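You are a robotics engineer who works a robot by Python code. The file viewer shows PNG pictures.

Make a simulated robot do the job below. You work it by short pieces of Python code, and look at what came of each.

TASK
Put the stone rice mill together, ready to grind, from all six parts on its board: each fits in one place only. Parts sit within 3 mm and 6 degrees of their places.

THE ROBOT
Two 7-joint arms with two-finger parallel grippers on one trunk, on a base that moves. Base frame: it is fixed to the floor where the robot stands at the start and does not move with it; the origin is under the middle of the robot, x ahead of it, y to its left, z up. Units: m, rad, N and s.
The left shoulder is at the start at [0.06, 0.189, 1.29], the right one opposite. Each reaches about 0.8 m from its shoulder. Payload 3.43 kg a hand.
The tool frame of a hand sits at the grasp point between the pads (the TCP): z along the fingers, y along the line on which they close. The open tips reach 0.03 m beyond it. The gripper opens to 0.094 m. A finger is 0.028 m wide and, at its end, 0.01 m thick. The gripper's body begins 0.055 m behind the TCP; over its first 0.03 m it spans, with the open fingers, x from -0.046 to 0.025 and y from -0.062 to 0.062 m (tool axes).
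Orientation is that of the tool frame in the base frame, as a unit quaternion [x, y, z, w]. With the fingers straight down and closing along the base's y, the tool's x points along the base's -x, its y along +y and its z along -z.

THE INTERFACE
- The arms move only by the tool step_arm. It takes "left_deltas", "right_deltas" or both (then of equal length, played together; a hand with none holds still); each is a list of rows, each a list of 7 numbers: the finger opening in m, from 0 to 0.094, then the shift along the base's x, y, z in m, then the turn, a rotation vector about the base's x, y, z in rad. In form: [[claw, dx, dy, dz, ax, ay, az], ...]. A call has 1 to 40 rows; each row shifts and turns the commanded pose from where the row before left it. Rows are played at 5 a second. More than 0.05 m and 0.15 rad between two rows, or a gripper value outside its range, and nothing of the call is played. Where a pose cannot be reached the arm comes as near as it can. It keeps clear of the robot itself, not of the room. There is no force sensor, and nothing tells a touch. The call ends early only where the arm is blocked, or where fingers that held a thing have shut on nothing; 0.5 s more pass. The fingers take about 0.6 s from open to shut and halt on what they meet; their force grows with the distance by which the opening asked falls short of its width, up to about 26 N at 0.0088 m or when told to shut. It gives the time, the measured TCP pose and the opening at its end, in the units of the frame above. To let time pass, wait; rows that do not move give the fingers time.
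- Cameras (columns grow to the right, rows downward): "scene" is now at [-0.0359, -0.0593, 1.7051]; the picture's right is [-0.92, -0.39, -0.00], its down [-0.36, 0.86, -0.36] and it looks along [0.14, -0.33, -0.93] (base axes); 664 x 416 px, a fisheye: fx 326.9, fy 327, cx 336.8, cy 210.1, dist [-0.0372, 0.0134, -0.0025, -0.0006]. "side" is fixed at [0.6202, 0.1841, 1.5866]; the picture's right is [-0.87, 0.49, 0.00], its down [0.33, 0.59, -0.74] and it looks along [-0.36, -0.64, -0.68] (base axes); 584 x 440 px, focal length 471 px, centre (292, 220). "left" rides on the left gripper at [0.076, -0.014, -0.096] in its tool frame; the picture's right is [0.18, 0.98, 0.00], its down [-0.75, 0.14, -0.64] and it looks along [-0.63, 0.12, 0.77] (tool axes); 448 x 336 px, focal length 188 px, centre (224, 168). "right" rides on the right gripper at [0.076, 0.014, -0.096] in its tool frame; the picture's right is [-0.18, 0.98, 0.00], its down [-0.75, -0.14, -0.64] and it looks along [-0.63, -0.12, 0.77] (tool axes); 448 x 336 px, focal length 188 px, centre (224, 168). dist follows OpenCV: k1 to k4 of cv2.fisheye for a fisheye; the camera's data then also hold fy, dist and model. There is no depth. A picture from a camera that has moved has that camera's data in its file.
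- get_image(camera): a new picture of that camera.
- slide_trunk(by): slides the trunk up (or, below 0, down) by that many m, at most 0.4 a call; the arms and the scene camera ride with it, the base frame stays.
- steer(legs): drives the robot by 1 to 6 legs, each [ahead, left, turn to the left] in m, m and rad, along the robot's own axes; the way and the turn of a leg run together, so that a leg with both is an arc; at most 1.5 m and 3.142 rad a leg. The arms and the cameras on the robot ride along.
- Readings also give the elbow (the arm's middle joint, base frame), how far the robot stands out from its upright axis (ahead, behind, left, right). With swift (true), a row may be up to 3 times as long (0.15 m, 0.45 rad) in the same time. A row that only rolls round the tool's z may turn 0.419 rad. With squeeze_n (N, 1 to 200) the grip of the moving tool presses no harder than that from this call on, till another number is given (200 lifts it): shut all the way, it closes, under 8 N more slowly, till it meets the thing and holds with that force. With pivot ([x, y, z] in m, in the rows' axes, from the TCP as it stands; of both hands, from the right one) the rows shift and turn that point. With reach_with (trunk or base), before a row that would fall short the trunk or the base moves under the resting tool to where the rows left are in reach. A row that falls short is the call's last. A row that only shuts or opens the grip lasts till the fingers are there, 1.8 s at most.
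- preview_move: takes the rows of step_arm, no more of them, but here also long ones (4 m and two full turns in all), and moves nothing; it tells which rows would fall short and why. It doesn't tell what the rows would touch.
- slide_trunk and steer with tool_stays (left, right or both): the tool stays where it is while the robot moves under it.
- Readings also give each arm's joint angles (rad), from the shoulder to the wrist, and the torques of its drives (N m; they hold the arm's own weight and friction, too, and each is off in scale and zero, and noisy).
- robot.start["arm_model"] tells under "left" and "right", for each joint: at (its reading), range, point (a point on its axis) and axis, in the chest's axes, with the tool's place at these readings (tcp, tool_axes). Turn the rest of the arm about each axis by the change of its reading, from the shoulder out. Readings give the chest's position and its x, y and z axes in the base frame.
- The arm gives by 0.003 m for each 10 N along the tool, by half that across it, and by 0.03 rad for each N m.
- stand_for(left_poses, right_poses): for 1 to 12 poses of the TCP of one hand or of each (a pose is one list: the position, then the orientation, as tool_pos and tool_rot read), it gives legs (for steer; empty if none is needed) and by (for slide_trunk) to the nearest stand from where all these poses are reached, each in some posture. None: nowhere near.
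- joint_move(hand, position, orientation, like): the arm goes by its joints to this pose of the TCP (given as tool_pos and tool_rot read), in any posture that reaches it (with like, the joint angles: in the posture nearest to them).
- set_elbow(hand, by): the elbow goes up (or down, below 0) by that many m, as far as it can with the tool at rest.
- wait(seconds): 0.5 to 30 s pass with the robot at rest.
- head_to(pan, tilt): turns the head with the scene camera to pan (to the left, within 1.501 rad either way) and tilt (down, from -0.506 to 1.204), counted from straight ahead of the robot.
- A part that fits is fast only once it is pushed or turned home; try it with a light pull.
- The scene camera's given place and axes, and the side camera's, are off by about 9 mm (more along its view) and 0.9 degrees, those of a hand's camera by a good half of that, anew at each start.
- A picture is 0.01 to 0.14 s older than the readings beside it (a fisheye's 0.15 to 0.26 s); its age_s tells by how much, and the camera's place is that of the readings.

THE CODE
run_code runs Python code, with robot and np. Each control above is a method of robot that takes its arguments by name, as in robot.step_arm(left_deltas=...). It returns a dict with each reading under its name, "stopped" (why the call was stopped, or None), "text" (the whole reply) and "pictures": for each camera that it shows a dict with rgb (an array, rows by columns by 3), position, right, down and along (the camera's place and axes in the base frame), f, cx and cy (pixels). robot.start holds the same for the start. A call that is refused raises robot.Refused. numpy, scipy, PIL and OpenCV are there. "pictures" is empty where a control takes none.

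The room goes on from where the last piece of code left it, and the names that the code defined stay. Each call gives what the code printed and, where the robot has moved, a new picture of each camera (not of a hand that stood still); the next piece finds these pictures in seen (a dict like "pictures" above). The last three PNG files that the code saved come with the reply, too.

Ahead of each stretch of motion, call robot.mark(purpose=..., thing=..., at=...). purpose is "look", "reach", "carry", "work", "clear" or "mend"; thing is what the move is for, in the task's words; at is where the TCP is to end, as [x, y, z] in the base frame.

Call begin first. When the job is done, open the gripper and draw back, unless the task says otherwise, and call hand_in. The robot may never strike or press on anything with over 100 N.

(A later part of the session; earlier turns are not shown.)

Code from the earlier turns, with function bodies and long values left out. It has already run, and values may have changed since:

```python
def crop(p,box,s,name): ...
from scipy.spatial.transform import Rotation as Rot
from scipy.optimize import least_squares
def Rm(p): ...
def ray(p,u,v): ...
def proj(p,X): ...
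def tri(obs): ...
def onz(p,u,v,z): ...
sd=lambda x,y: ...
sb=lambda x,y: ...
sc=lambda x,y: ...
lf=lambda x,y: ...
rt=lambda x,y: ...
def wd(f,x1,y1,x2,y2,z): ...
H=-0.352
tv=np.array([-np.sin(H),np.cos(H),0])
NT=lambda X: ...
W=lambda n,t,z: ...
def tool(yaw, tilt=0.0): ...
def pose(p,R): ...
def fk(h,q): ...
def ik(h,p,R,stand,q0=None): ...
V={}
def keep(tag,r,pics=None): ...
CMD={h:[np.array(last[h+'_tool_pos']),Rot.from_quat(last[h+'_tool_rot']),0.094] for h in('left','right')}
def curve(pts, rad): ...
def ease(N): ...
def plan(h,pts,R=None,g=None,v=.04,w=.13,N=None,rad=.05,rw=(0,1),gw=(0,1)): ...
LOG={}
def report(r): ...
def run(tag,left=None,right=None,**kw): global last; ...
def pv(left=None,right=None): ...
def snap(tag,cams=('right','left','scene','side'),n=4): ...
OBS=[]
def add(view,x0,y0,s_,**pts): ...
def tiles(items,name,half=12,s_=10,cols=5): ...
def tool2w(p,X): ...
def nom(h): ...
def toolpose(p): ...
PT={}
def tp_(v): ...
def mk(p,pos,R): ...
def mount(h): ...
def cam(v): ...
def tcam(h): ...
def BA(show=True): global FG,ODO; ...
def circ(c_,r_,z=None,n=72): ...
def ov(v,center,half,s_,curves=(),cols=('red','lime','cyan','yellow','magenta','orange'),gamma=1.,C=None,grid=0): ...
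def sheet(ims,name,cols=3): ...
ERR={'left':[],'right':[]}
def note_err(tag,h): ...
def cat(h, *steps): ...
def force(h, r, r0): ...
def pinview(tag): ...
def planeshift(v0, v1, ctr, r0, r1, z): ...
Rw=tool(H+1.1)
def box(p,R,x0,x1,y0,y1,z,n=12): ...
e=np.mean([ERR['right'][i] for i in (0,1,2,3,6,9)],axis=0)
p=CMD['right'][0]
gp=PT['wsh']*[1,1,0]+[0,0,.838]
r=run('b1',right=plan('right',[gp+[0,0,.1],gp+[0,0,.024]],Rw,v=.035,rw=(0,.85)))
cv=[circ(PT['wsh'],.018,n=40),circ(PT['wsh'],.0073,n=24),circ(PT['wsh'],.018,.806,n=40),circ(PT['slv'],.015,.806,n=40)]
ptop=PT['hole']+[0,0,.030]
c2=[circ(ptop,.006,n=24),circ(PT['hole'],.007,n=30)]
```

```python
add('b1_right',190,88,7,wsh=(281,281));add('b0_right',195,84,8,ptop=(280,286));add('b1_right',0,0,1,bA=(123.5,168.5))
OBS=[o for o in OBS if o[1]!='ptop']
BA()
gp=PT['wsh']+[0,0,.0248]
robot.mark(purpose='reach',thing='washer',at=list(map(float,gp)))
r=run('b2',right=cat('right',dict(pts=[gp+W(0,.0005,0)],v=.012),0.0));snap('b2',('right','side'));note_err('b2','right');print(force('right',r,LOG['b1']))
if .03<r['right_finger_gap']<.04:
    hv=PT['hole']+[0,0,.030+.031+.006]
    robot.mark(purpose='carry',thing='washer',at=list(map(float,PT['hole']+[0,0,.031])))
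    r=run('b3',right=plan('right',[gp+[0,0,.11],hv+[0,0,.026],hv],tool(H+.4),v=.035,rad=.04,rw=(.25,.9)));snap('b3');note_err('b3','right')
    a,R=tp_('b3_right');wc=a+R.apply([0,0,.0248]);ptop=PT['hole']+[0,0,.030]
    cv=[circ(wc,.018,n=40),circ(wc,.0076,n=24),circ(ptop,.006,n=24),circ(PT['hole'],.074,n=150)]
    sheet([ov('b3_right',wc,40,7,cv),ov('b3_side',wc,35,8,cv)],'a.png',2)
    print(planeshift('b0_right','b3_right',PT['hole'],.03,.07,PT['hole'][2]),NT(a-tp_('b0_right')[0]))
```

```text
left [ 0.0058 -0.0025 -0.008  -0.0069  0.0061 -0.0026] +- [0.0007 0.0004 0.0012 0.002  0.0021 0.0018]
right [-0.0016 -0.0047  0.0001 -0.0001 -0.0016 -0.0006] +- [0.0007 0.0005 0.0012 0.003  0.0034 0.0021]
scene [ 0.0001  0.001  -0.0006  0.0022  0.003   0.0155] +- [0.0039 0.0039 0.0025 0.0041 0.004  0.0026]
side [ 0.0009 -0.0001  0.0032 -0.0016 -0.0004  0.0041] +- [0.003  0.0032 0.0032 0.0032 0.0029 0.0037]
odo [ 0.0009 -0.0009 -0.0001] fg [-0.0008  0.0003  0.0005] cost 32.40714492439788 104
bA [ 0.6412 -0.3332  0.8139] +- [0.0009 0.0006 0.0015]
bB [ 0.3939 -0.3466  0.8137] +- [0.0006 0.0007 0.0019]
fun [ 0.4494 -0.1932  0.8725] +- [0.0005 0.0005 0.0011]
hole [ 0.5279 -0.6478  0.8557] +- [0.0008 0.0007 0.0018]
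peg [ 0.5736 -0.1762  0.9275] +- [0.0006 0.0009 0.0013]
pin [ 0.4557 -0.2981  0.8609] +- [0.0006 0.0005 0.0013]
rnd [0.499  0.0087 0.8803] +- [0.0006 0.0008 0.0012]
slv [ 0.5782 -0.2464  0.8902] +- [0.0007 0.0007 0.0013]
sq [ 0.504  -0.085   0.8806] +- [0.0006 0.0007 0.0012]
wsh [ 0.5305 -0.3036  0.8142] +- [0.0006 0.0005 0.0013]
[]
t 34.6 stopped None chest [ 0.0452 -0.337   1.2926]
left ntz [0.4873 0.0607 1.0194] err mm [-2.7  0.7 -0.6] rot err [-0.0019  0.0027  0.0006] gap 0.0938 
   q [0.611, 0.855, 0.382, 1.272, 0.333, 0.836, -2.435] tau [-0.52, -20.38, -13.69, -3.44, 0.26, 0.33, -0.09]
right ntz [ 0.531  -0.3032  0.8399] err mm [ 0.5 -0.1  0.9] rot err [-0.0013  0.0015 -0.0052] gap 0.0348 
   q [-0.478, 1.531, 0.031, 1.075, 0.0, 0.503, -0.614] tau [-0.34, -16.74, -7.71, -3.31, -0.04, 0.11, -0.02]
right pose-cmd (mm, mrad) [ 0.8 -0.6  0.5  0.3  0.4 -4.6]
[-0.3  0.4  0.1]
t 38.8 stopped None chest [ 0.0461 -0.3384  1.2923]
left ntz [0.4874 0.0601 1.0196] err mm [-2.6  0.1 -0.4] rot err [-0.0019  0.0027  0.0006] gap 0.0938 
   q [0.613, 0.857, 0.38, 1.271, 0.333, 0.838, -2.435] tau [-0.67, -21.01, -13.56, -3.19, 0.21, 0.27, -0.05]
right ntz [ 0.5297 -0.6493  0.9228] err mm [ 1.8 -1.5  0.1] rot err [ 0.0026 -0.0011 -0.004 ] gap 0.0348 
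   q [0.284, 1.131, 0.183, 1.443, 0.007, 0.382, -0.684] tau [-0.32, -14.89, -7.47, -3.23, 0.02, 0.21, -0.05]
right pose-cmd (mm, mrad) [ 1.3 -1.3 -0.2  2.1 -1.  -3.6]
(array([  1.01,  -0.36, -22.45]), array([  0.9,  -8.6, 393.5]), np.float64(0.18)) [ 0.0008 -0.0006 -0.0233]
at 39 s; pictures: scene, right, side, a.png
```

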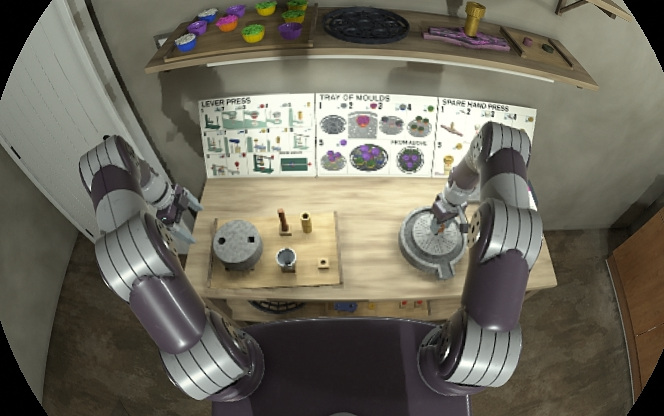

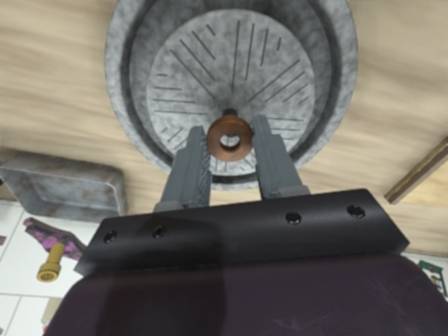

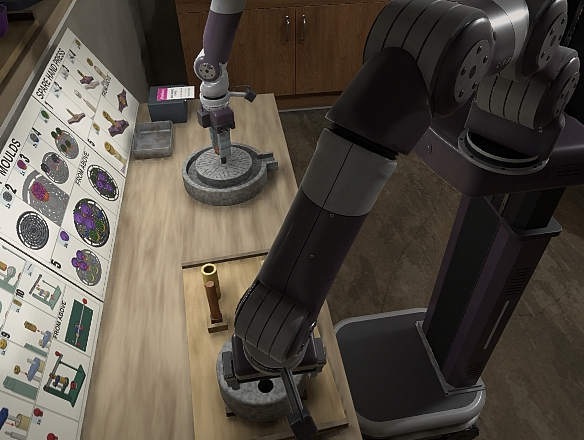

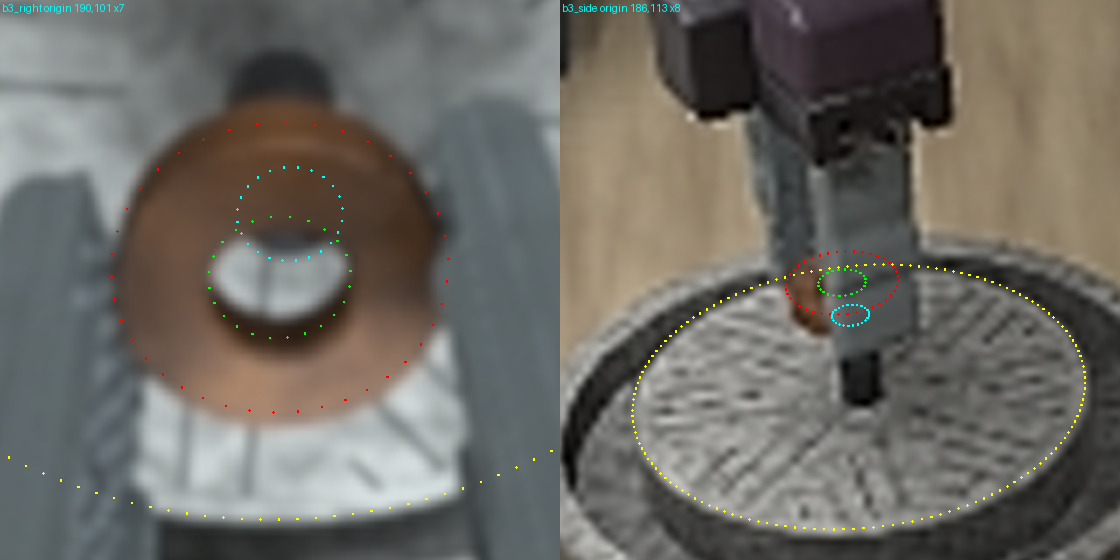

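```python
a2_,R2=tp_('b2_right');w2=a2_+R2.apply([0,0,.0248]);print('washer in tool at grasp',R2.inv().apply(PT['wsh']-a2_))
a,R=tp_('b3_right');wc=a+R.apply([-.0016,0,.0248]);wb=a+R.apply([-.0016,0,.0308])
cv=[circ(wc,.018,n=40),circ(wc,.0076,n=24),circ(ptop,.0062,n=24),circ(PT['hole'],.0069,n=24),circ(wb,.018,n=40),circ(wb,.0076,n=24)]
sheet([ov('b2_right',w2,35,8,[circ(w2,.018,n=40),circ(w2,.0076,n=24)],gamma=.7),ov('b3_right',wc,35,8,cv,gamma=.7),ov('b3_side',wc,20,14,cv,gamma=.7),ov('b3_scene',wc,20,14,cv)],'a.png',2)
print(planeshift('b1_right','b2_right',PT['wsh'],.04,.1,.808),NT(a2_-tp_('b1_right')[0]),NT(tp_('b1_right')[0]))
```

```text
washer in tool at grasp [0.0002 0.0007 0.0253]
(array([ -0.55,   0.78, -23.06]), array([-21.9, -19.6,  -0.7]), np.float64(0.37)) [ 0.0008  0.0014 -0.0219] [ 0.5305 -0.3052  0.8614]
at 39 s; pictures: a.png
```

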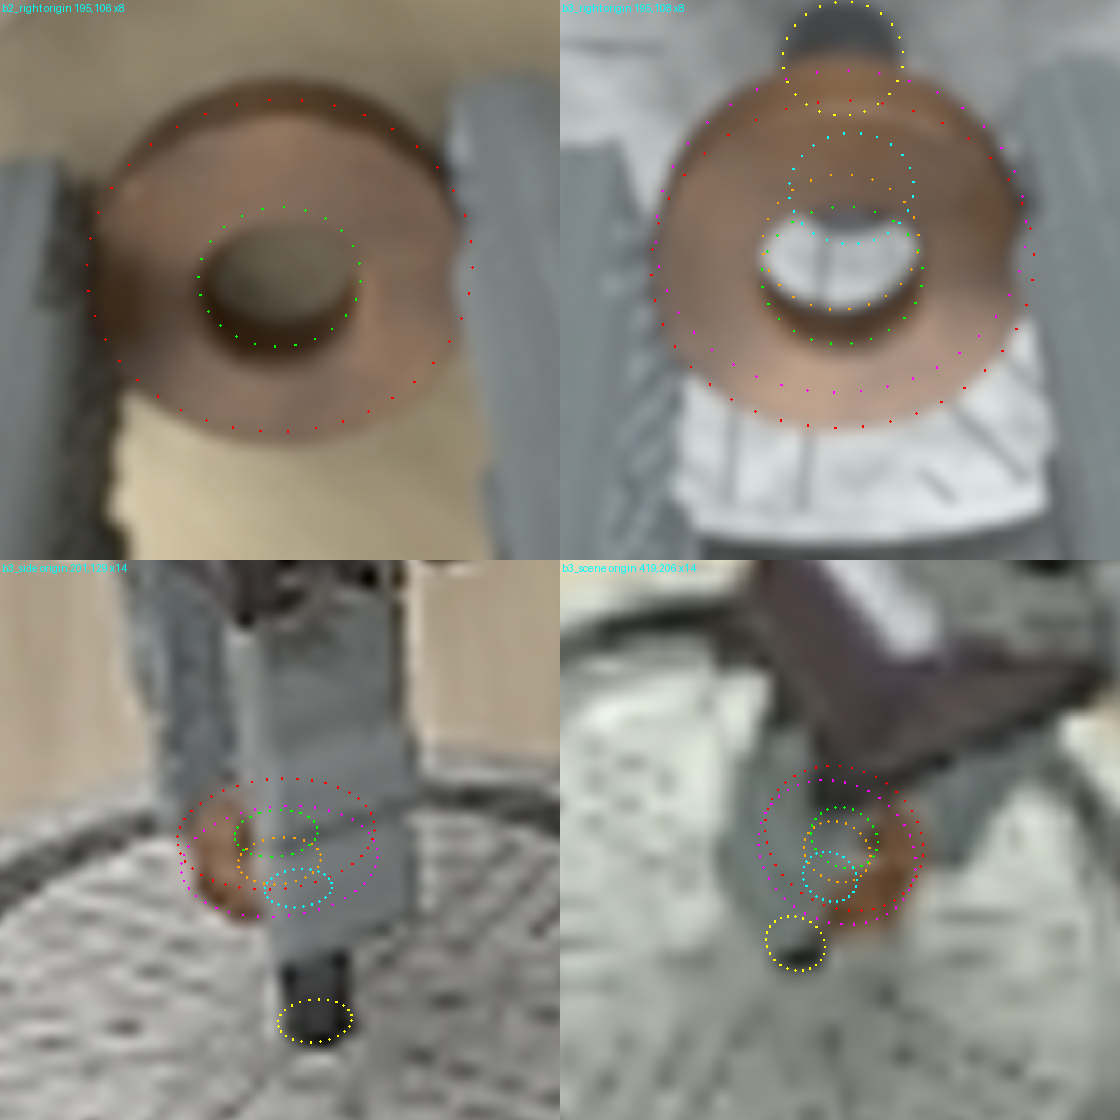

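```python
p=CMD['right'][0]
r=run('b4',right=plan('right',[p+W(-.002,.0006,-.003),p+W(-.002,.0006,-.013)],v=.005));snap('b4',('right','side'));note_err('b4','right');print(force('right',r,LOG['b3']))
def washview(tag):
    a,R=tp_(tag+'_right');wc=a+R.apply([-.0016,0,.0248])
    cv=[circ(wc,.018,n=40),circ(wc,.0076,n=24),circ(ptop,.0062,n=24)]
    sheet([ov(tag+'_right',wc,35,8,cv,gamma=.7),ov(tag+'_side',wc,28,10,cv)],'a.png',2)
washview('b4')
```

```text
t 40.0 stopped None chest [ 0.046  -0.3384  1.2923]
left ntz [0.4873 0.0601 1.0197] err mm [-2.7  0.1 -0.3] rot err [-0.0019  0.0027  0.0006] gap 0.0938 
   q [0.613, 0.857, 0.38, 1.272, 0.333, 0.838, -2.436] tau [-0.5, -20.81, -13.55, -3.31, 0.19, 0.31, -0.04]
right ntz [ 0.5281 -0.6492  0.909 ] err mm [ 2.2 -2.  -0.7] rot err [ 0.0026 -0.0011 -0.004 ] gap 0.0348 
   q [0.284, 1.164, 0.19, 1.421, 0.009, 0.365, -0.686] tau [-0.5, -15.71, -7.23, -2.81, 0.04, 0.1, -0.01]
right pose-cmd (mm, mrad) [ 1.6 -1.4 -0.4  2.2 -1.6 -3.9]
[-0.4 -0.2  0.1]
at 40 s; pictures: scene, right, side, a.png
```

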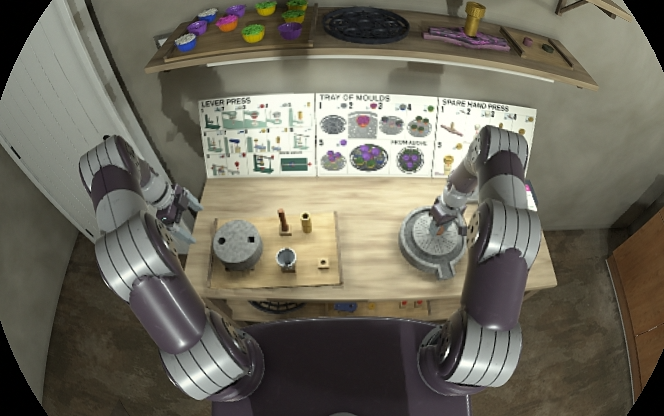

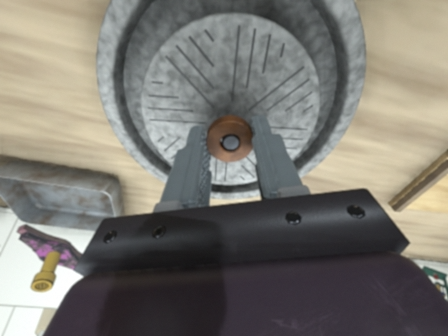

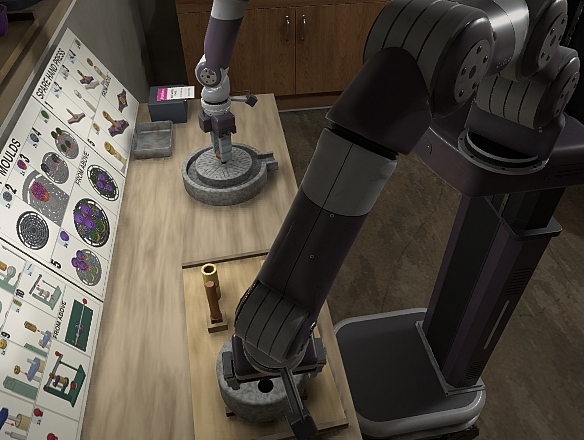

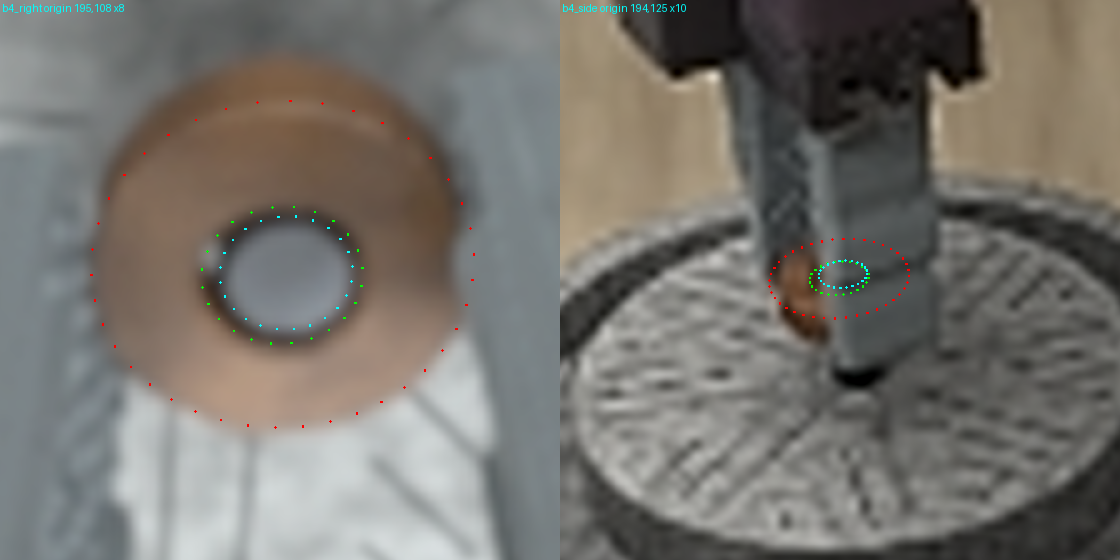

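```python
p=CMD['right'][0]
r=run('b5',right=plan('right',[p+W(0,.0005,-.0245)],v=.01));snap('b5',('right','side'));note_err('b5','right');print(force('right',r,LOG['b3']))
if r['right_tool_pos'][2]<.889:
    p=CMD['right'][0]
    robot.mark(purpose='clear',thing='washer',at=list(map(float,p+[0,0,.06])))
    r=run('b6',right=cat('right',.055,dict(pts=[p+[0,0,.06]],v=.03,g=.07)));snap('b6');note_err('b6','right')
    cv=[circ(PT['hole']+[0,0,.007],.018,n=40),circ(PT['hole'],.018,n=40),circ(ptop,.0062,n=24)]
    sheet([ov('b6_right',PT['hole'],35,8,cv),ov('b6_side',PT['hole'],20,14,cv)],'a.png',2)
```

```text
t 41.1 stopped None chest [ 0.0445 -0.3394  1.2928]
left ntz [0.4865 0.0615 1.0212] err mm [-3.5  1.5  1.2] rot err [-0.0013  0.0002  0.0026] gap 0.0938 
   q [0.613, 0.859, 0.38, 1.271, 0.333, 0.838, -2.435] tau [-0.72, -20.12, -14.04, -3.49, 0.19, 0.39, 0.03]
right ntz [ 0.5267 -0.6471  0.89  ] err mm [ 0.8 -0.4  4.8] rot err [ 0.0007 -0.0019 -0.002 ] gap 0.0348 
   q [0.283, 1.227, 0.19, 1.368, 0.007, 0.354, -0.682] tau [-0.83, -11.36, -5.35, -2.28, 0.07, 0.14, 0.04]
right pose-cmd (mm, mrad) [ 0.2 -0.9  4.2  0.5 -1.3 -2.5]
[-0.6 -0.7  8.3]
at 41 s; pictures: scene, right, side
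```

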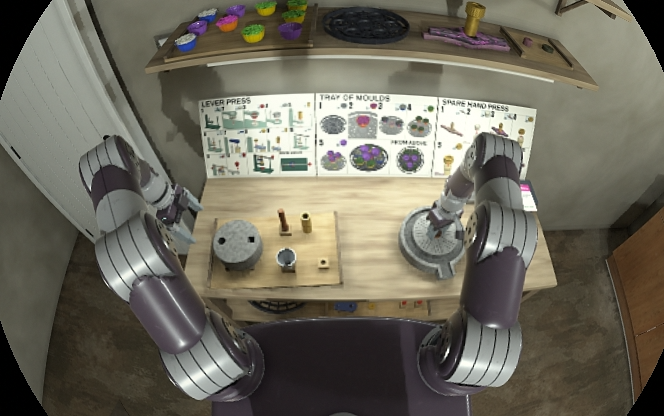

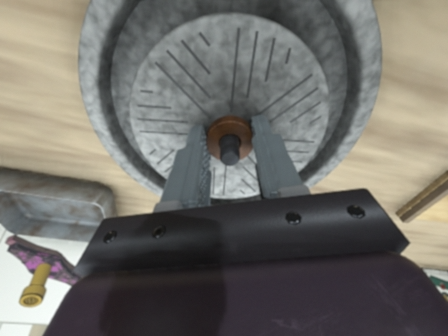

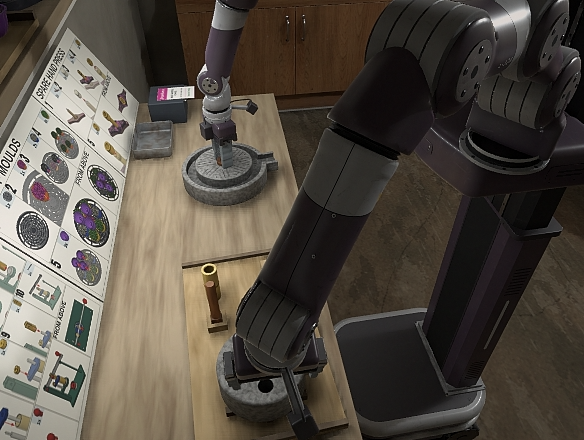

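```python
p=CMD['right'][0]
robot.mark(purpose='clear',thing='washer',at=list(map(float,p+[0,0,.065])))
r=run('b6',right=cat('right',dict(pts=[p+[0,0,.004]]),.055,dict(pts=[p+[0,0,.065]],v=.03,g=.07)));snap('b6');note_err('b6','right')
cv=[circ(PT['hole']+[0,0,.008],.018,n=40),circ(PT['hole'],.018,n=40),circ(ptop,.0062,n=24)]
sheet([ov('b6_right',PT['hole'],35,8,cv),ov('b6_side',PT['hole'],20,14,cv)],'a.png',2)
SC=W(.5013,-.0315,.8805)
cv=[circ(SC,.074,n=120),circ(SC,.074,.818,n=120)]
sheet([ov('a1_left',SC,60,5,cv,gamma=.7),ov('s0_side',SC,60,5,cv,gamma=.7),ov('s1_left',SC,50,6,cv),ov('s0_left',SC,50,6,cv,gamma=.7)],'b.png',2)
```

```text
t 43.1 stopped None chest [ 0.0462 -0.3394  1.2932]
left ntz [0.4882 0.06   1.0212] err mm [-1.8 -0.   1.2] rot err [-0.0019  0.0027  0.0006] gap 0.0938 
   q [0.613, 0.857, 0.38, 1.271, 0.333, 0.838, -2.435] tau [-0.15, -21.34, -13.02, -3.06, 0.2, 0.22, -0.09]
right ntz [ 0.5263 -0.6472  0.9509] err mm [ 0.4 -0.5  0.7] rot err [-0.0037 -0.0015 -0.    ] gap 0.0709 
   q [0.279, 1.04, 0.195, 1.503, -0.005, 0.4, -0.668] tau [0.18, -14.8, -7.37, -3.05, 0.07, 0.16, -0.08]
right pose-cmd (mm, mrad) [ 0.2 -0.8  0.6 -3.5 -1.6 -0.9]
at 43 s; pictures: scene, right, side, a.png, b.png
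```

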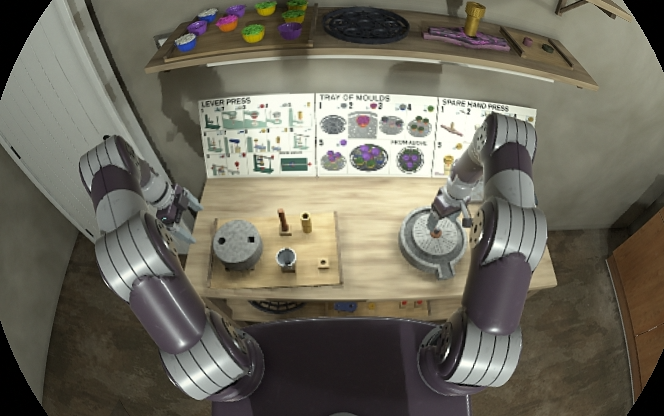

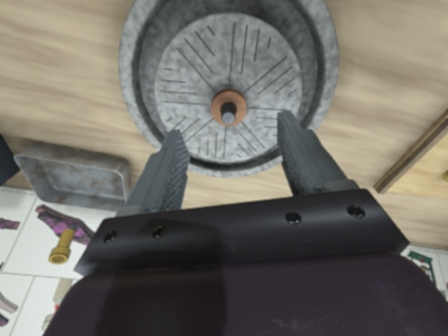

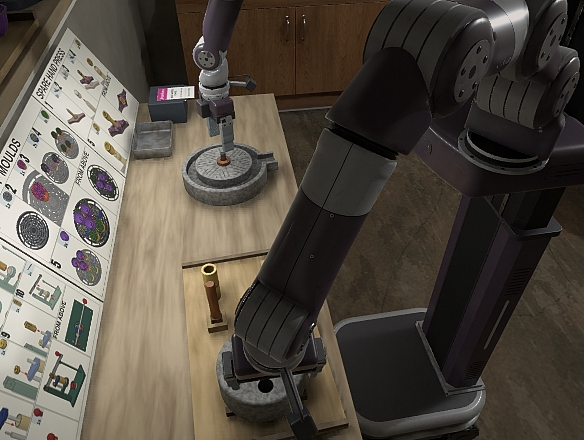

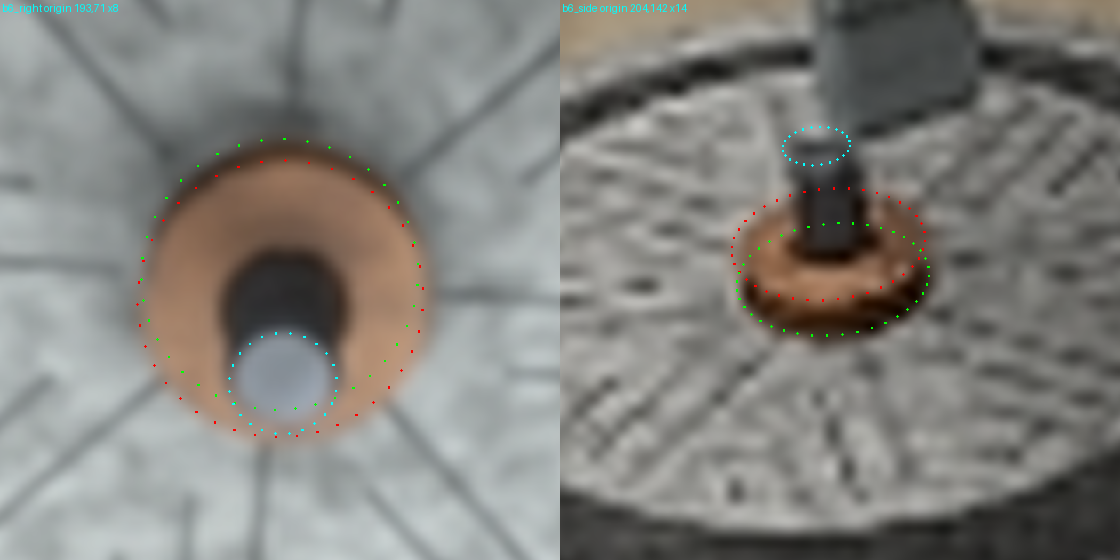

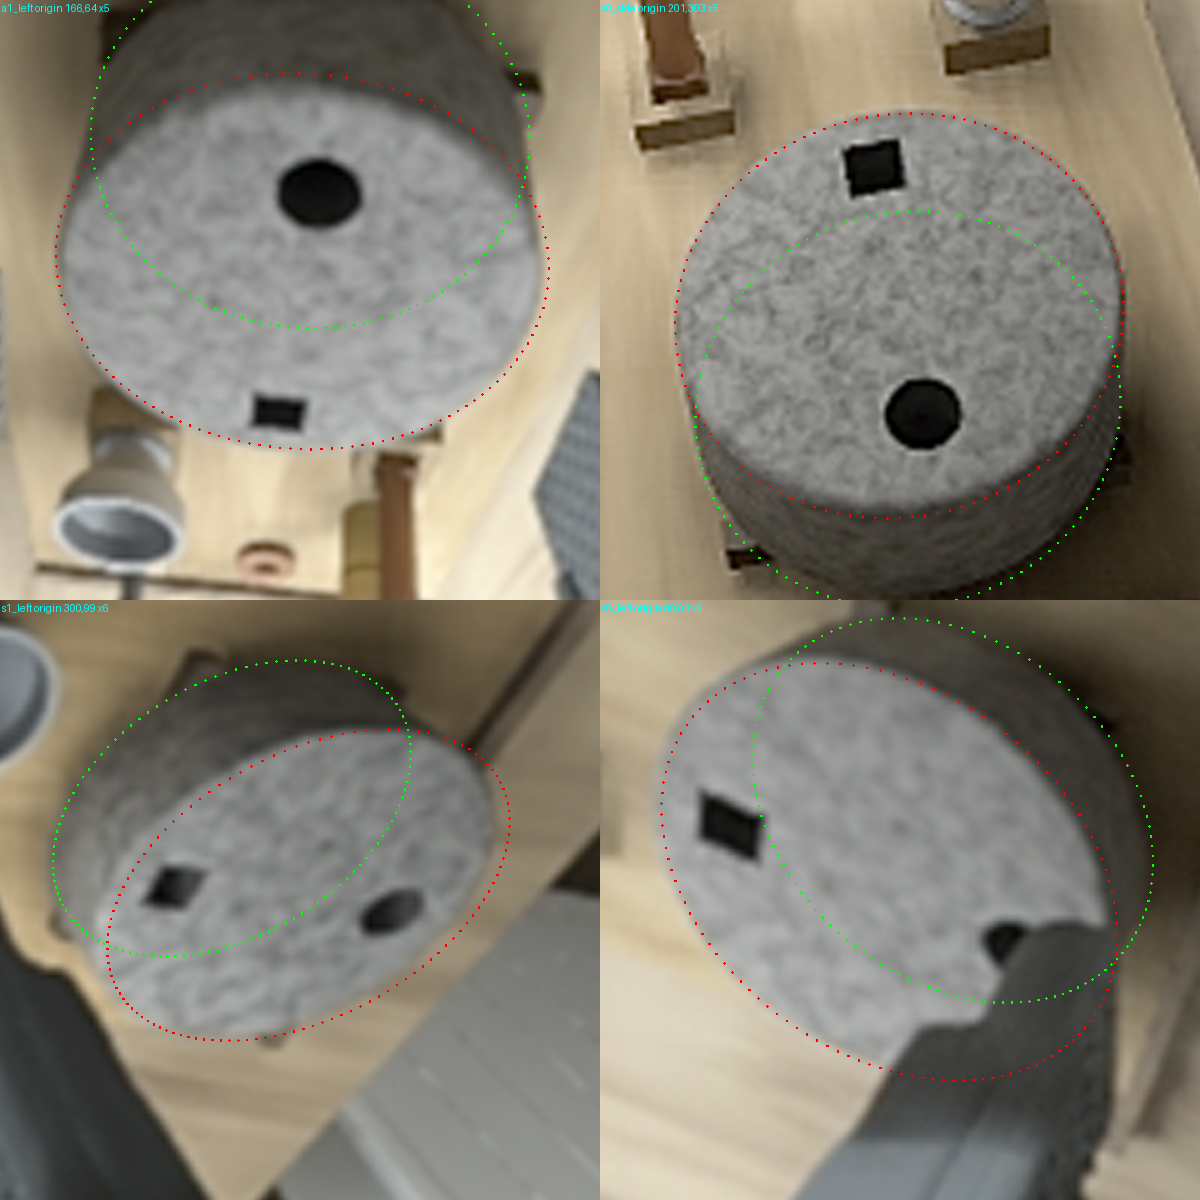

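```python
SC=W(.5013,-.0335,.8805)
def cradle(c_,zc,tilt,extra=0.,yaw=0.):
    d=np.sqrt(.074**2-.0475**2)+.0132*np.cos(tilt)+.0303*np.sin(tilt)+extra;z=zc+.0303*np.cos(tilt)-.0132*np.sin(tilt)
    u=Rot.from_euler('z',yaw).apply(tv);b=c_*[1,1,0]+[0,0,z]
    return {'left':(b+d*u,tool(H+yaw-np.pi/2,tilt)),'right':(b-d*u,tool(H+yaw+np.pi/2,tilt))}
for cz in(1.19,):
  for tilt in(.3,.36):
    for nm,c_,zc in(('board',SC,.845),('boardhi',SC,.98),('millhi',PT['hole'],.96),('mill',PT['hole'],.88)):
        for h,(p,R) in cradle(c_,zc,tilt).items():
            sh=W(.046+.0595,-.338+(.19 if h=='left' else -.188),cz)
            print(cz,tilt,nm,h,round(np.linalg.norm(p+R.apply([0,0,-.205])-sh),3),*ik(h,p,R,(.046,-.338,cz)))
G=cradle(SC,.845,.33,.012)
pr=plan('right',[W(.51,-.45,1.02),G['right'][0]*[1,1,0]+[0,0,1.02]],G['right'][1],.094,rad=.1);pv(None,pr)
```

```text
1.19 0.3 board left 0.486 0.0 [ 0.57  0.93  0.5   1.11  0.36  0.79 -2.42]
1.19 0.3 board right 0.545 0.0 [-0.73  1.2   0.29  0.84  0.38  0.64 -1.13]
1.19 0.3 boardhi left 0.47 0.0 [ 0.57  0.9  -0.12  1.62  0.31  0.93 -2.35]
1.19 0.3 boardhi right 0.531 0.0 [-0.73  0.92  0.22  1.01  0.31  0.81 -1.04]
1.19 0.3 millhi left 0.556 0.0 [-0.71  1.1   0.13  0.84  0.29  0.89 -1.03]
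1.19 0.3 millhi right 0.496 0.0 [ 0.56  0.98 -0.04  1.41 -2.83 -0.98  0.82]
1.19 0.3 mill left 0.563 0.0 [-0.71  1.28  0.14  0.75  0.32  0.8  -1.07]
1.19 0.3 mill right 0.504 0.0 [ 0.56  0.97  0.38  1.07  0.33  0.91 -2.35]
1.19 0.36 board left 0.494 0.0 [ 0.59  0.97  0.49  1.07  0.4   0.86 -2.46]
1.19 0.36 board right 0.538 0.0 [-0.71  1.15  0.38  0.82  0.49  0.6  -1.25]
1.19 0.36 boardhi left 0.477 0.0 [ 0.59  0.74  0.27  1.34 -2.79 -1.02  0.76]
1.19 0.36 boardhi right 0.522 0.0 [-0.71  0.87  0.29  1.04  0.41  0.75 -1.13]
1.19 0.36 millhi left 0.547 0.0 [-0.69  1.05  0.19  0.88  0.38  0.82 -1.11]
1.19 0.36 millhi right 0.504 0.0 [ 0.58  0.88  0.23  1.19 -2.8  -1.07  0.79]
1.19 0.36 mill left 0.555 0.0 [-0.69  1.22  0.22  0.78  0.42  0.73 -1.16]
1.19 0.36 mill right 0.512 0.0 [ 0.58  1.15  0.05  1.25  0.38  0.93 -2.41]
every row is in reach
at 43 s; pictures: scene, side
```

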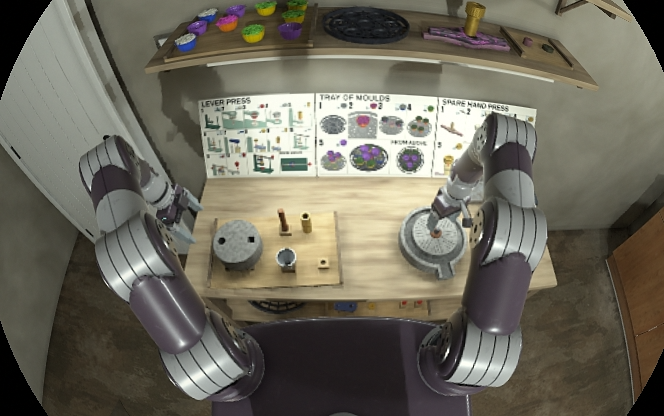

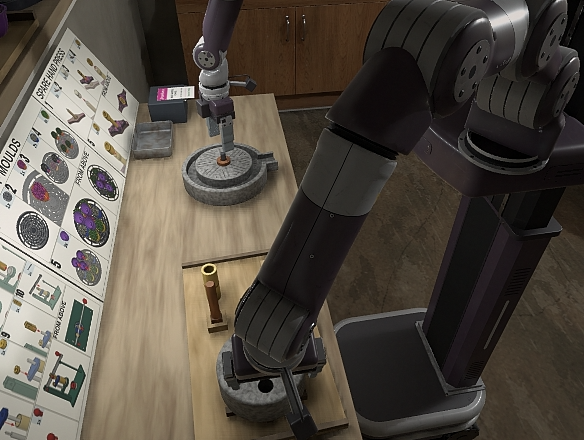

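```python
TIP=np.array([-.0132,0,.0303])
def cradle(c_,zc,tilt=.33,extra=0.,lean=.15):
    d=np.sqrt(.074**2-(.0475*np.cos(lean))**2)+extra;b=c_*[1,1,0]+[0,0,zc];L=Rot.from_rotvec(-lean*tv);o={}
    for h,sg in(('left',1),('right',-1)):
        R=L*tool(H-sg*np.pi/2,tilt);o[h]=(b+sg*d*tv-R.apply(TIP),R)
    return o
cz=1.29
for nm,c_,zc in(('board',SC,.845),('boardhi',SC,.98),('mid',W(.5,-.33,0),.98),('millhi',PT['hole'],.96),('mill',PT['hole'],.88)):
    for h,(p,R) in cradle(c_,zc).items():
        sh=W(.046+.0595,-.338+(.19 if h=='left' else -.188),cz)
        print(nm,h,NT(p),NT(R.apply([0,0,1])),round(np.linalg.norm(p+R.apply([0,0,-.205])-sh),3),*ik(h,p,R,(.046,-.338,cz)))
G=cradle(SC,.845,extra=.012);p,R=G['right']
print('peg',R.inv().apply(PT['peg']-p),'funnel',R.inv().apply(PT['fun']-p),'cam',NT(p+R.apply(mount('right')[0])))
G=cradle(SC,.90,extra=.012)
pr=plan('right',[W(.50,-.42,1.02),G['right'][0]*[1,1,0]+[0,0,1.02],G['right'][0]],G['right'][1],.094,rad=.05,rw=(0,.8))
pl=plan('left',[G['left'][0]],G['left'][1],N=len(pr[0]));pv(pl,pr)
```

```text
board left [0.4977 0.046  0.8691] [ 0.1414 -0.324  -0.9354] 0.502 0.0 [ 0.62  1.1   0.8   0.72  0.57  0.69 -2.69]
board right [ 0.4977 -0.113   0.8691] [ 0.1414  0.324  -0.9354] 0.552 0.0 [-0.76  1.39  0.42  0.64  0.39  0.38 -1.17]
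boardhi left [0.4977 0.046  1.0041] [ 0.1414 -0.324  -0.9354] 0.457 0.0 [ 0.62  0.7   0.73  1.11  0.53  0.75 -2.63]
boardhi right [ 0.4977 -0.113   1.0041] [ 0.1414  0.324  -0.9354] 0.511 0.0 [-0.76  0.96  0.45  0.99  0.34  0.43 -1.13]
mid left [ 0.4964 -0.2505  1.0041] [ 0.1414 -0.324  -0.9354] 0.376 0.0 [-0.1   0.2   1.41  0.96  0.7   0.49 -2.11]
mid right [ 0.4964 -0.4095  1.0041] [ 0.1414  0.324  -0.9354] 0.377 0.0 [-0.13  0.2   1.42  0.94  0.71  0.49 -2.08]
millhi left [ 0.5243 -0.5683  0.9841] [ 0.1414 -0.324  -0.9354] 0.539 0.0 [-0.74  1.16  0.31  0.86  0.3   0.5  -1.1 ]
millhi right [ 0.5243 -0.7273  0.9841] [ 0.1414  0.324  -0.9354] 0.486 0.0 [ 0.6   0.88  0.62  1.    0.51  0.79 -2.59]
mill left [ 0.5243 -0.5683  0.9041] [ 0.1414 -0.324  -0.9354] 0.561 0.0 [-0.74  1.43  0.25  0.68  0.32  0.48 -1.12]
mill right [ 0.5243 -0.7273  0.9041] [ 0.1414  0.324  -0.9354] 0.511 0.0 [ 0.6   1.11  0.64  0.79  0.54  0.75 -2.62]
peg [ 0.0334 -0.0838 -0.0605] funnel [ 0.0611  0.0472 -0.0321] cam [ 0.4785 -0.2265  0.9336]
every row is in reach
at 43 s; pictures: scene, side
```

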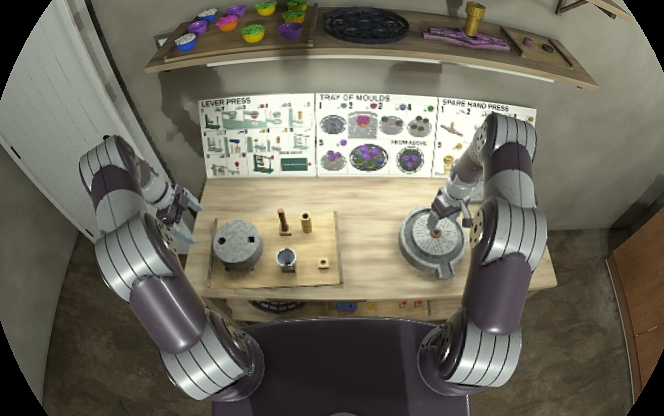

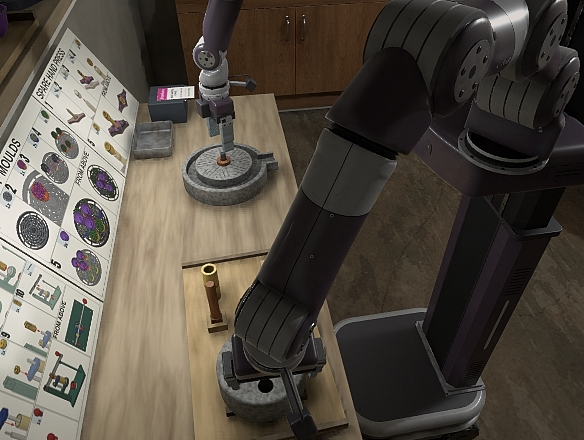

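```python
CMD['left'][0]=CMD['left'][0]+W(-.0022,.0008,.0004);CMD['left'][1]=Rot.from_rotvec(W(-.0025,.0015,.001))*CMD['left'][1]
pl=plan('left',[G['left'][0]],G['left'][1],N=len(pr[0]))
robot.mark(purpose='reach',thing='upper stone',at=list(map(float,cradle(SC,.845)['right'][0])))
r=run('c1',pl,pr);snap('c1');note_err('c1','right');note_err('c1','left')
cv=[circ(SC,.074,.877,n=120),circ(SC,.074,.821,n=120)]
sheet([ov('c1_left',SC-[0,0,.03],120,2.5,cv,gamma=.7),ov('c1_right',SC-[0,0,.03],120,2.5,cv,gamma=.7)],'b.png',2)
```

```text
t 47.2 stopped None chest [ 0.0462 -0.3353  1.292 ]
left ntz [0.4988 0.0592 0.9242] err mm [1.1 1.2 0.1] rot err [0.0042 0.003  0.0023] gap 0.0938 
   q [0.639, 1.061, 0.471, 1.124, 0.592, 0.656, -2.738] tau [-0.48, -20.56, -12.34, -3.27, 0.35, 0.27, -0.07]
right ntz [ 0.4972 -0.1239  0.9223] err mm [-0.5  1.1 -1.8] rot err [-0.0003  0.0052 -0.0015] gap 0.0939 
   q [-0.742, 1.237, 0.278, 1.014, 0.49, 0.312, -1.295] tau [0.31, -17.03, -8.7, -4.44, 0.04, -0.12, 0.03]
right pose-cmd (mm, mrad) [ 0.1  0.7 -1.3 -0.2  3.6 -0.7]
left pose-cmd (mm, mrad) [ 1.   1.7 -0.5  3.7  2.7  3.3]
at 47 s; pictures: scene, right, left, side, b.png
```

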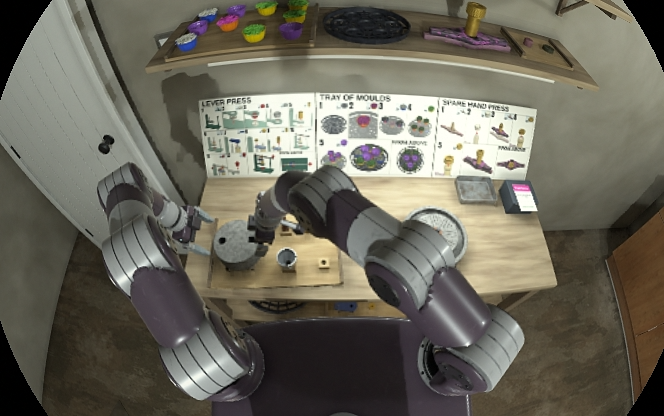

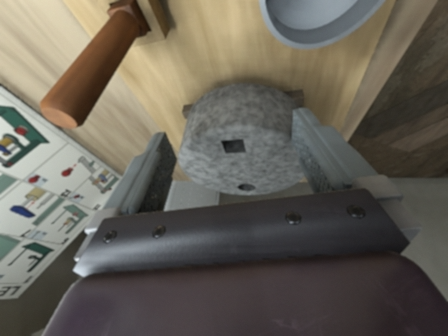

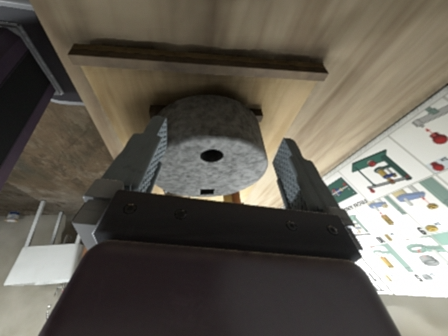

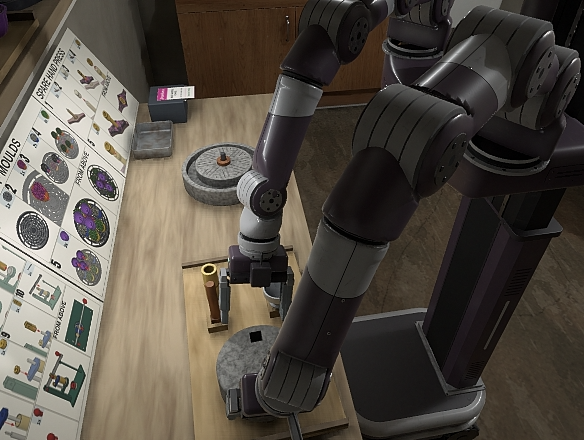

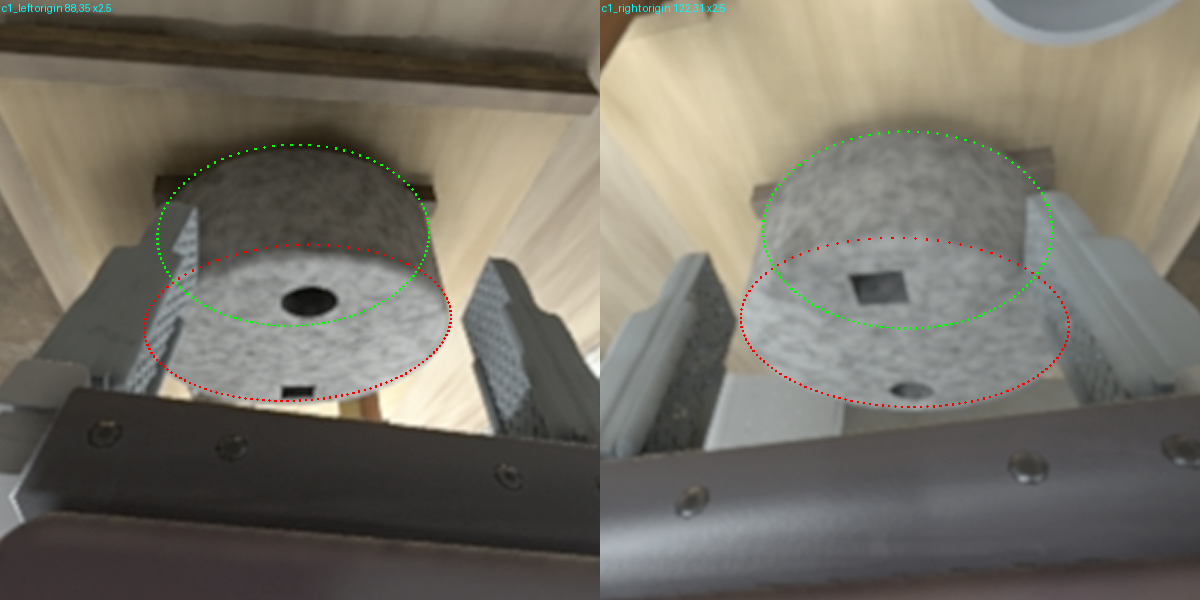

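```python
def sqr(c_,a,yaw,n=8): return box(c_,Rot.from_euler('z',H+yaw),-a/2,a/2,-a/2,a/2,0,n)
cv=[sqr(PT['sq'],.0205,.053),circ(PT['rnd'],.0123,n=30)]
sheet([ov('c1_right',PT['sq'],20,10,cv),ov('c1_right',PT['rnd'],20,10,cv),ov('c1_right',PT['peg'],25,8,[circ(PT['peg'],.008,n=30)]),ov('c1_left',PT['sq'],20,10,cv),ov('c1_left',PT['rnd'],20,10,cv),ov('s0_side',PT['sq'],10,20,cv)],'a.png',3)
crop(V['c1_right'],(30,0,190,140),7,'b.png')
```

```text
at 47 s; pictures: a.png, b.png
```

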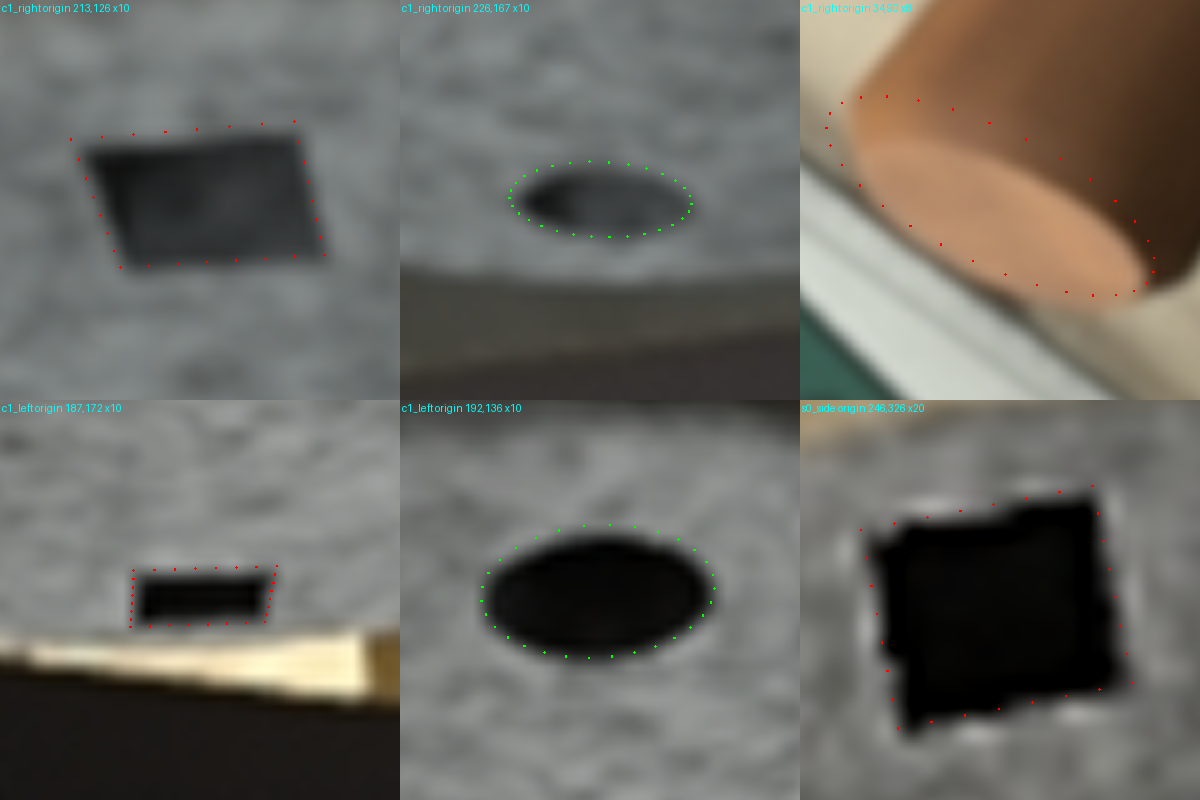

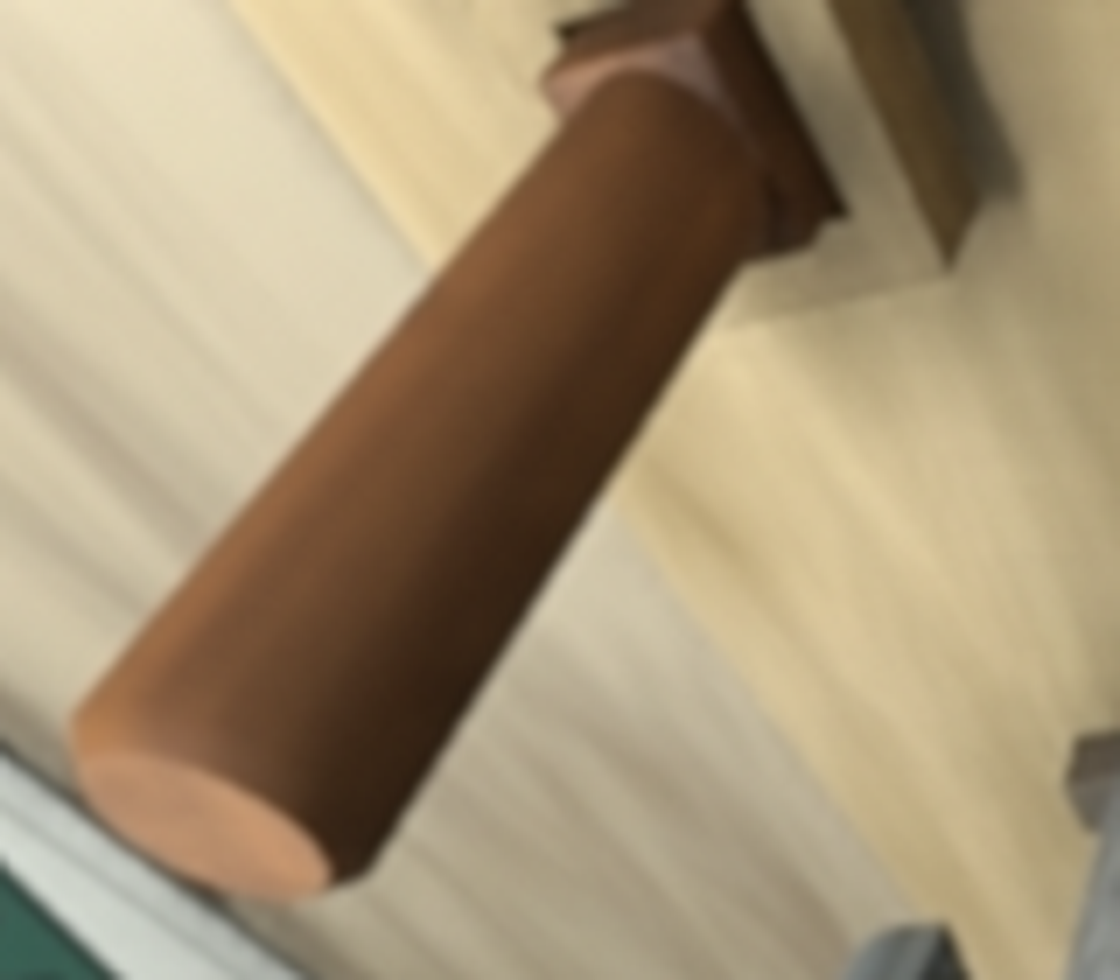

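```python
add('c1_right',213,126,10,sq=(207,204));add('c1_right',226,167,10,rnd=(207,205));add('c1_right',30,0,7,peg=(204,828));add('c1_left',187,172,10,sq=(203,199));add('c1_left',192,136,10,rnd=(198,198))
BA()
from scipy.ndimage import map_coordinates,gaussian_filter
from scipy.spatial import ConvexHull
def stone_pts(c_,R_=.074,Hh=.06,ch=.004,cb=.002,Q=None):
    o=np.zeros(3);X=np.r_[circ(o,R_-ch,0,180),circ(o,R_,-ch,180),circ(o,R_,-Hh+cb,180),circ(o,R_-cb,-Hh,180)]
    return c_+(X if Q is None else Q.apply(X))
def chroma(v):
    a=V[v]['rgb'].astype(float);return gaussian_filter(a[...,0]-a[...,2],.6)
def sil_edges(v,X,img,thr,rng=3.):
    q=proj(cam(v),X);hq=q[ConvexHull(q).vertices];E=[]
    for i in range(0,len(hq),2):
        t=hq[(i+1)%len(hq)]-hq[i-1];n=np.array([t[1],-t[0]]);n/=np.linalg.norm(n)
        s_=np.arange(-rng-1,rng+1.01,.1);pp=hq[i]+s_[:,None]*n
        a=map_coordinates(img,[pp[:,1]-.5,pp[:,0]-.5],order=3,mode='nearest');g=np.gradient(a,.1);k=np.argmax(g)
        if 8<k<len(g)-9 and a[-1]-a[0]>thr:E.append(pp[k])
    return np.array(E)
def sil_res(C,X,E):
    eq=ConvexHull(proj(C,X)).equations;return (E@eq[:,:2].T+eq[:,2]).max(1)
ztop=(PT['sq'][2]+PT['rnd'][2])/2;SC[2]=ztop
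vs=['s0_side','s0_left','s1_left','a1_left','c1_left','c1_right']
EE={v:sil_edges(v,stone_pts(SC),chroma(v),14) for v in vs};print({v:len(e) for v,e in EE.items()})
CC={v:cam(v) for v in vs}
f=lambda x:np.concatenate([sil_res(CC[v],stone_pts(W(x[0],x[1],ztop),x[2],x[3],x[4]),EE[v]) for v in vs])
s_=least_squares(f,[.5013,-.0335,.074,.06,.004],loss='cauchy',f_scale=.5,x_scale=.001,diff_step=1e-4);print(s_.x,np.median(abs(s_.fun)),ztop)
x=s_.x;print(np.linalg.norm((PT['sq']-W(x[0],x[1],ztop))[:2]),np.linalg.norm((PT['rnd']-W(x[0],x[1],ztop))[:2]))
```

```text
left [ 0.006  -0.0025 -0.0081 -0.0066  0.0056 -0.0026] +- [0.0006 0.0004 0.0011 0.0019 0.002  0.0017]
right [-0.0014 -0.0046  0.0002  0.0006 -0.0025  0.0003] +- [0.0006 0.0005 0.001  0.0029 0.003  0.0019]
scene [-0.0001  0.001  -0.0012  0.0024  0.0032  0.0154] +- [0.0039 0.0039 0.0023 0.0041 0.004  0.0025]
side [ 0.0015 -0.0003  0.0031 -0.0016 -0.0009  0.0044] +- [0.0029 0.0032 0.0031 0.0031 0.0029 0.0035]
odo [ 0.0007 -0.0008  0.    ] fg [-0.0007  0.0003  0.0005] cost 33.60894592445369 114
bA [ 0.641  -0.3333  0.8142] +- [0.0009 0.0006 0.0013]
bB [ 0.3938 -0.3466  0.8139] +- [0.0006 0.0007 0.0019]
fun [ 0.4494 -0.1933  0.8728] +- [0.0005 0.0004 0.0011]
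hole [ 0.5278 -0.6478  0.8561] +- [0.0008 0.0007 0.0017]
peg [ 0.5733 -0.1758  0.9284] +- [0.0006 0.0006 0.0009]
pin [ 0.4556 -0.2981  0.8613] +- [0.0005 0.0004 0.0012]
rnd [0.4987 0.0087 0.8806] +- [0.0004 0.0006 0.0009]
slv [ 0.5781 -0.2463  0.8906] +- [0.0007 0.0007 0.0012]
sq [ 0.5039 -0.085   0.8808] +- [0.0004 0.0005 0.0009]
wsh [ 0.5304 -0.3037  0.8145] +- [0.0006 0.0004 0.0012]
[]
{'s0_side': 58, 's0_left': 39, 's1_left': 89, 'a1_left': 62, 'c1_left': 40, 'c1_right': 38}
[ 0.5011 -0.0352  0.0741  0.0609  0.0027] 0.23100594345757486 0.8807244489976356
0.04987281813846851 0.044004253167213625
at 47 s; pictures: none, as the robot has not moved
```

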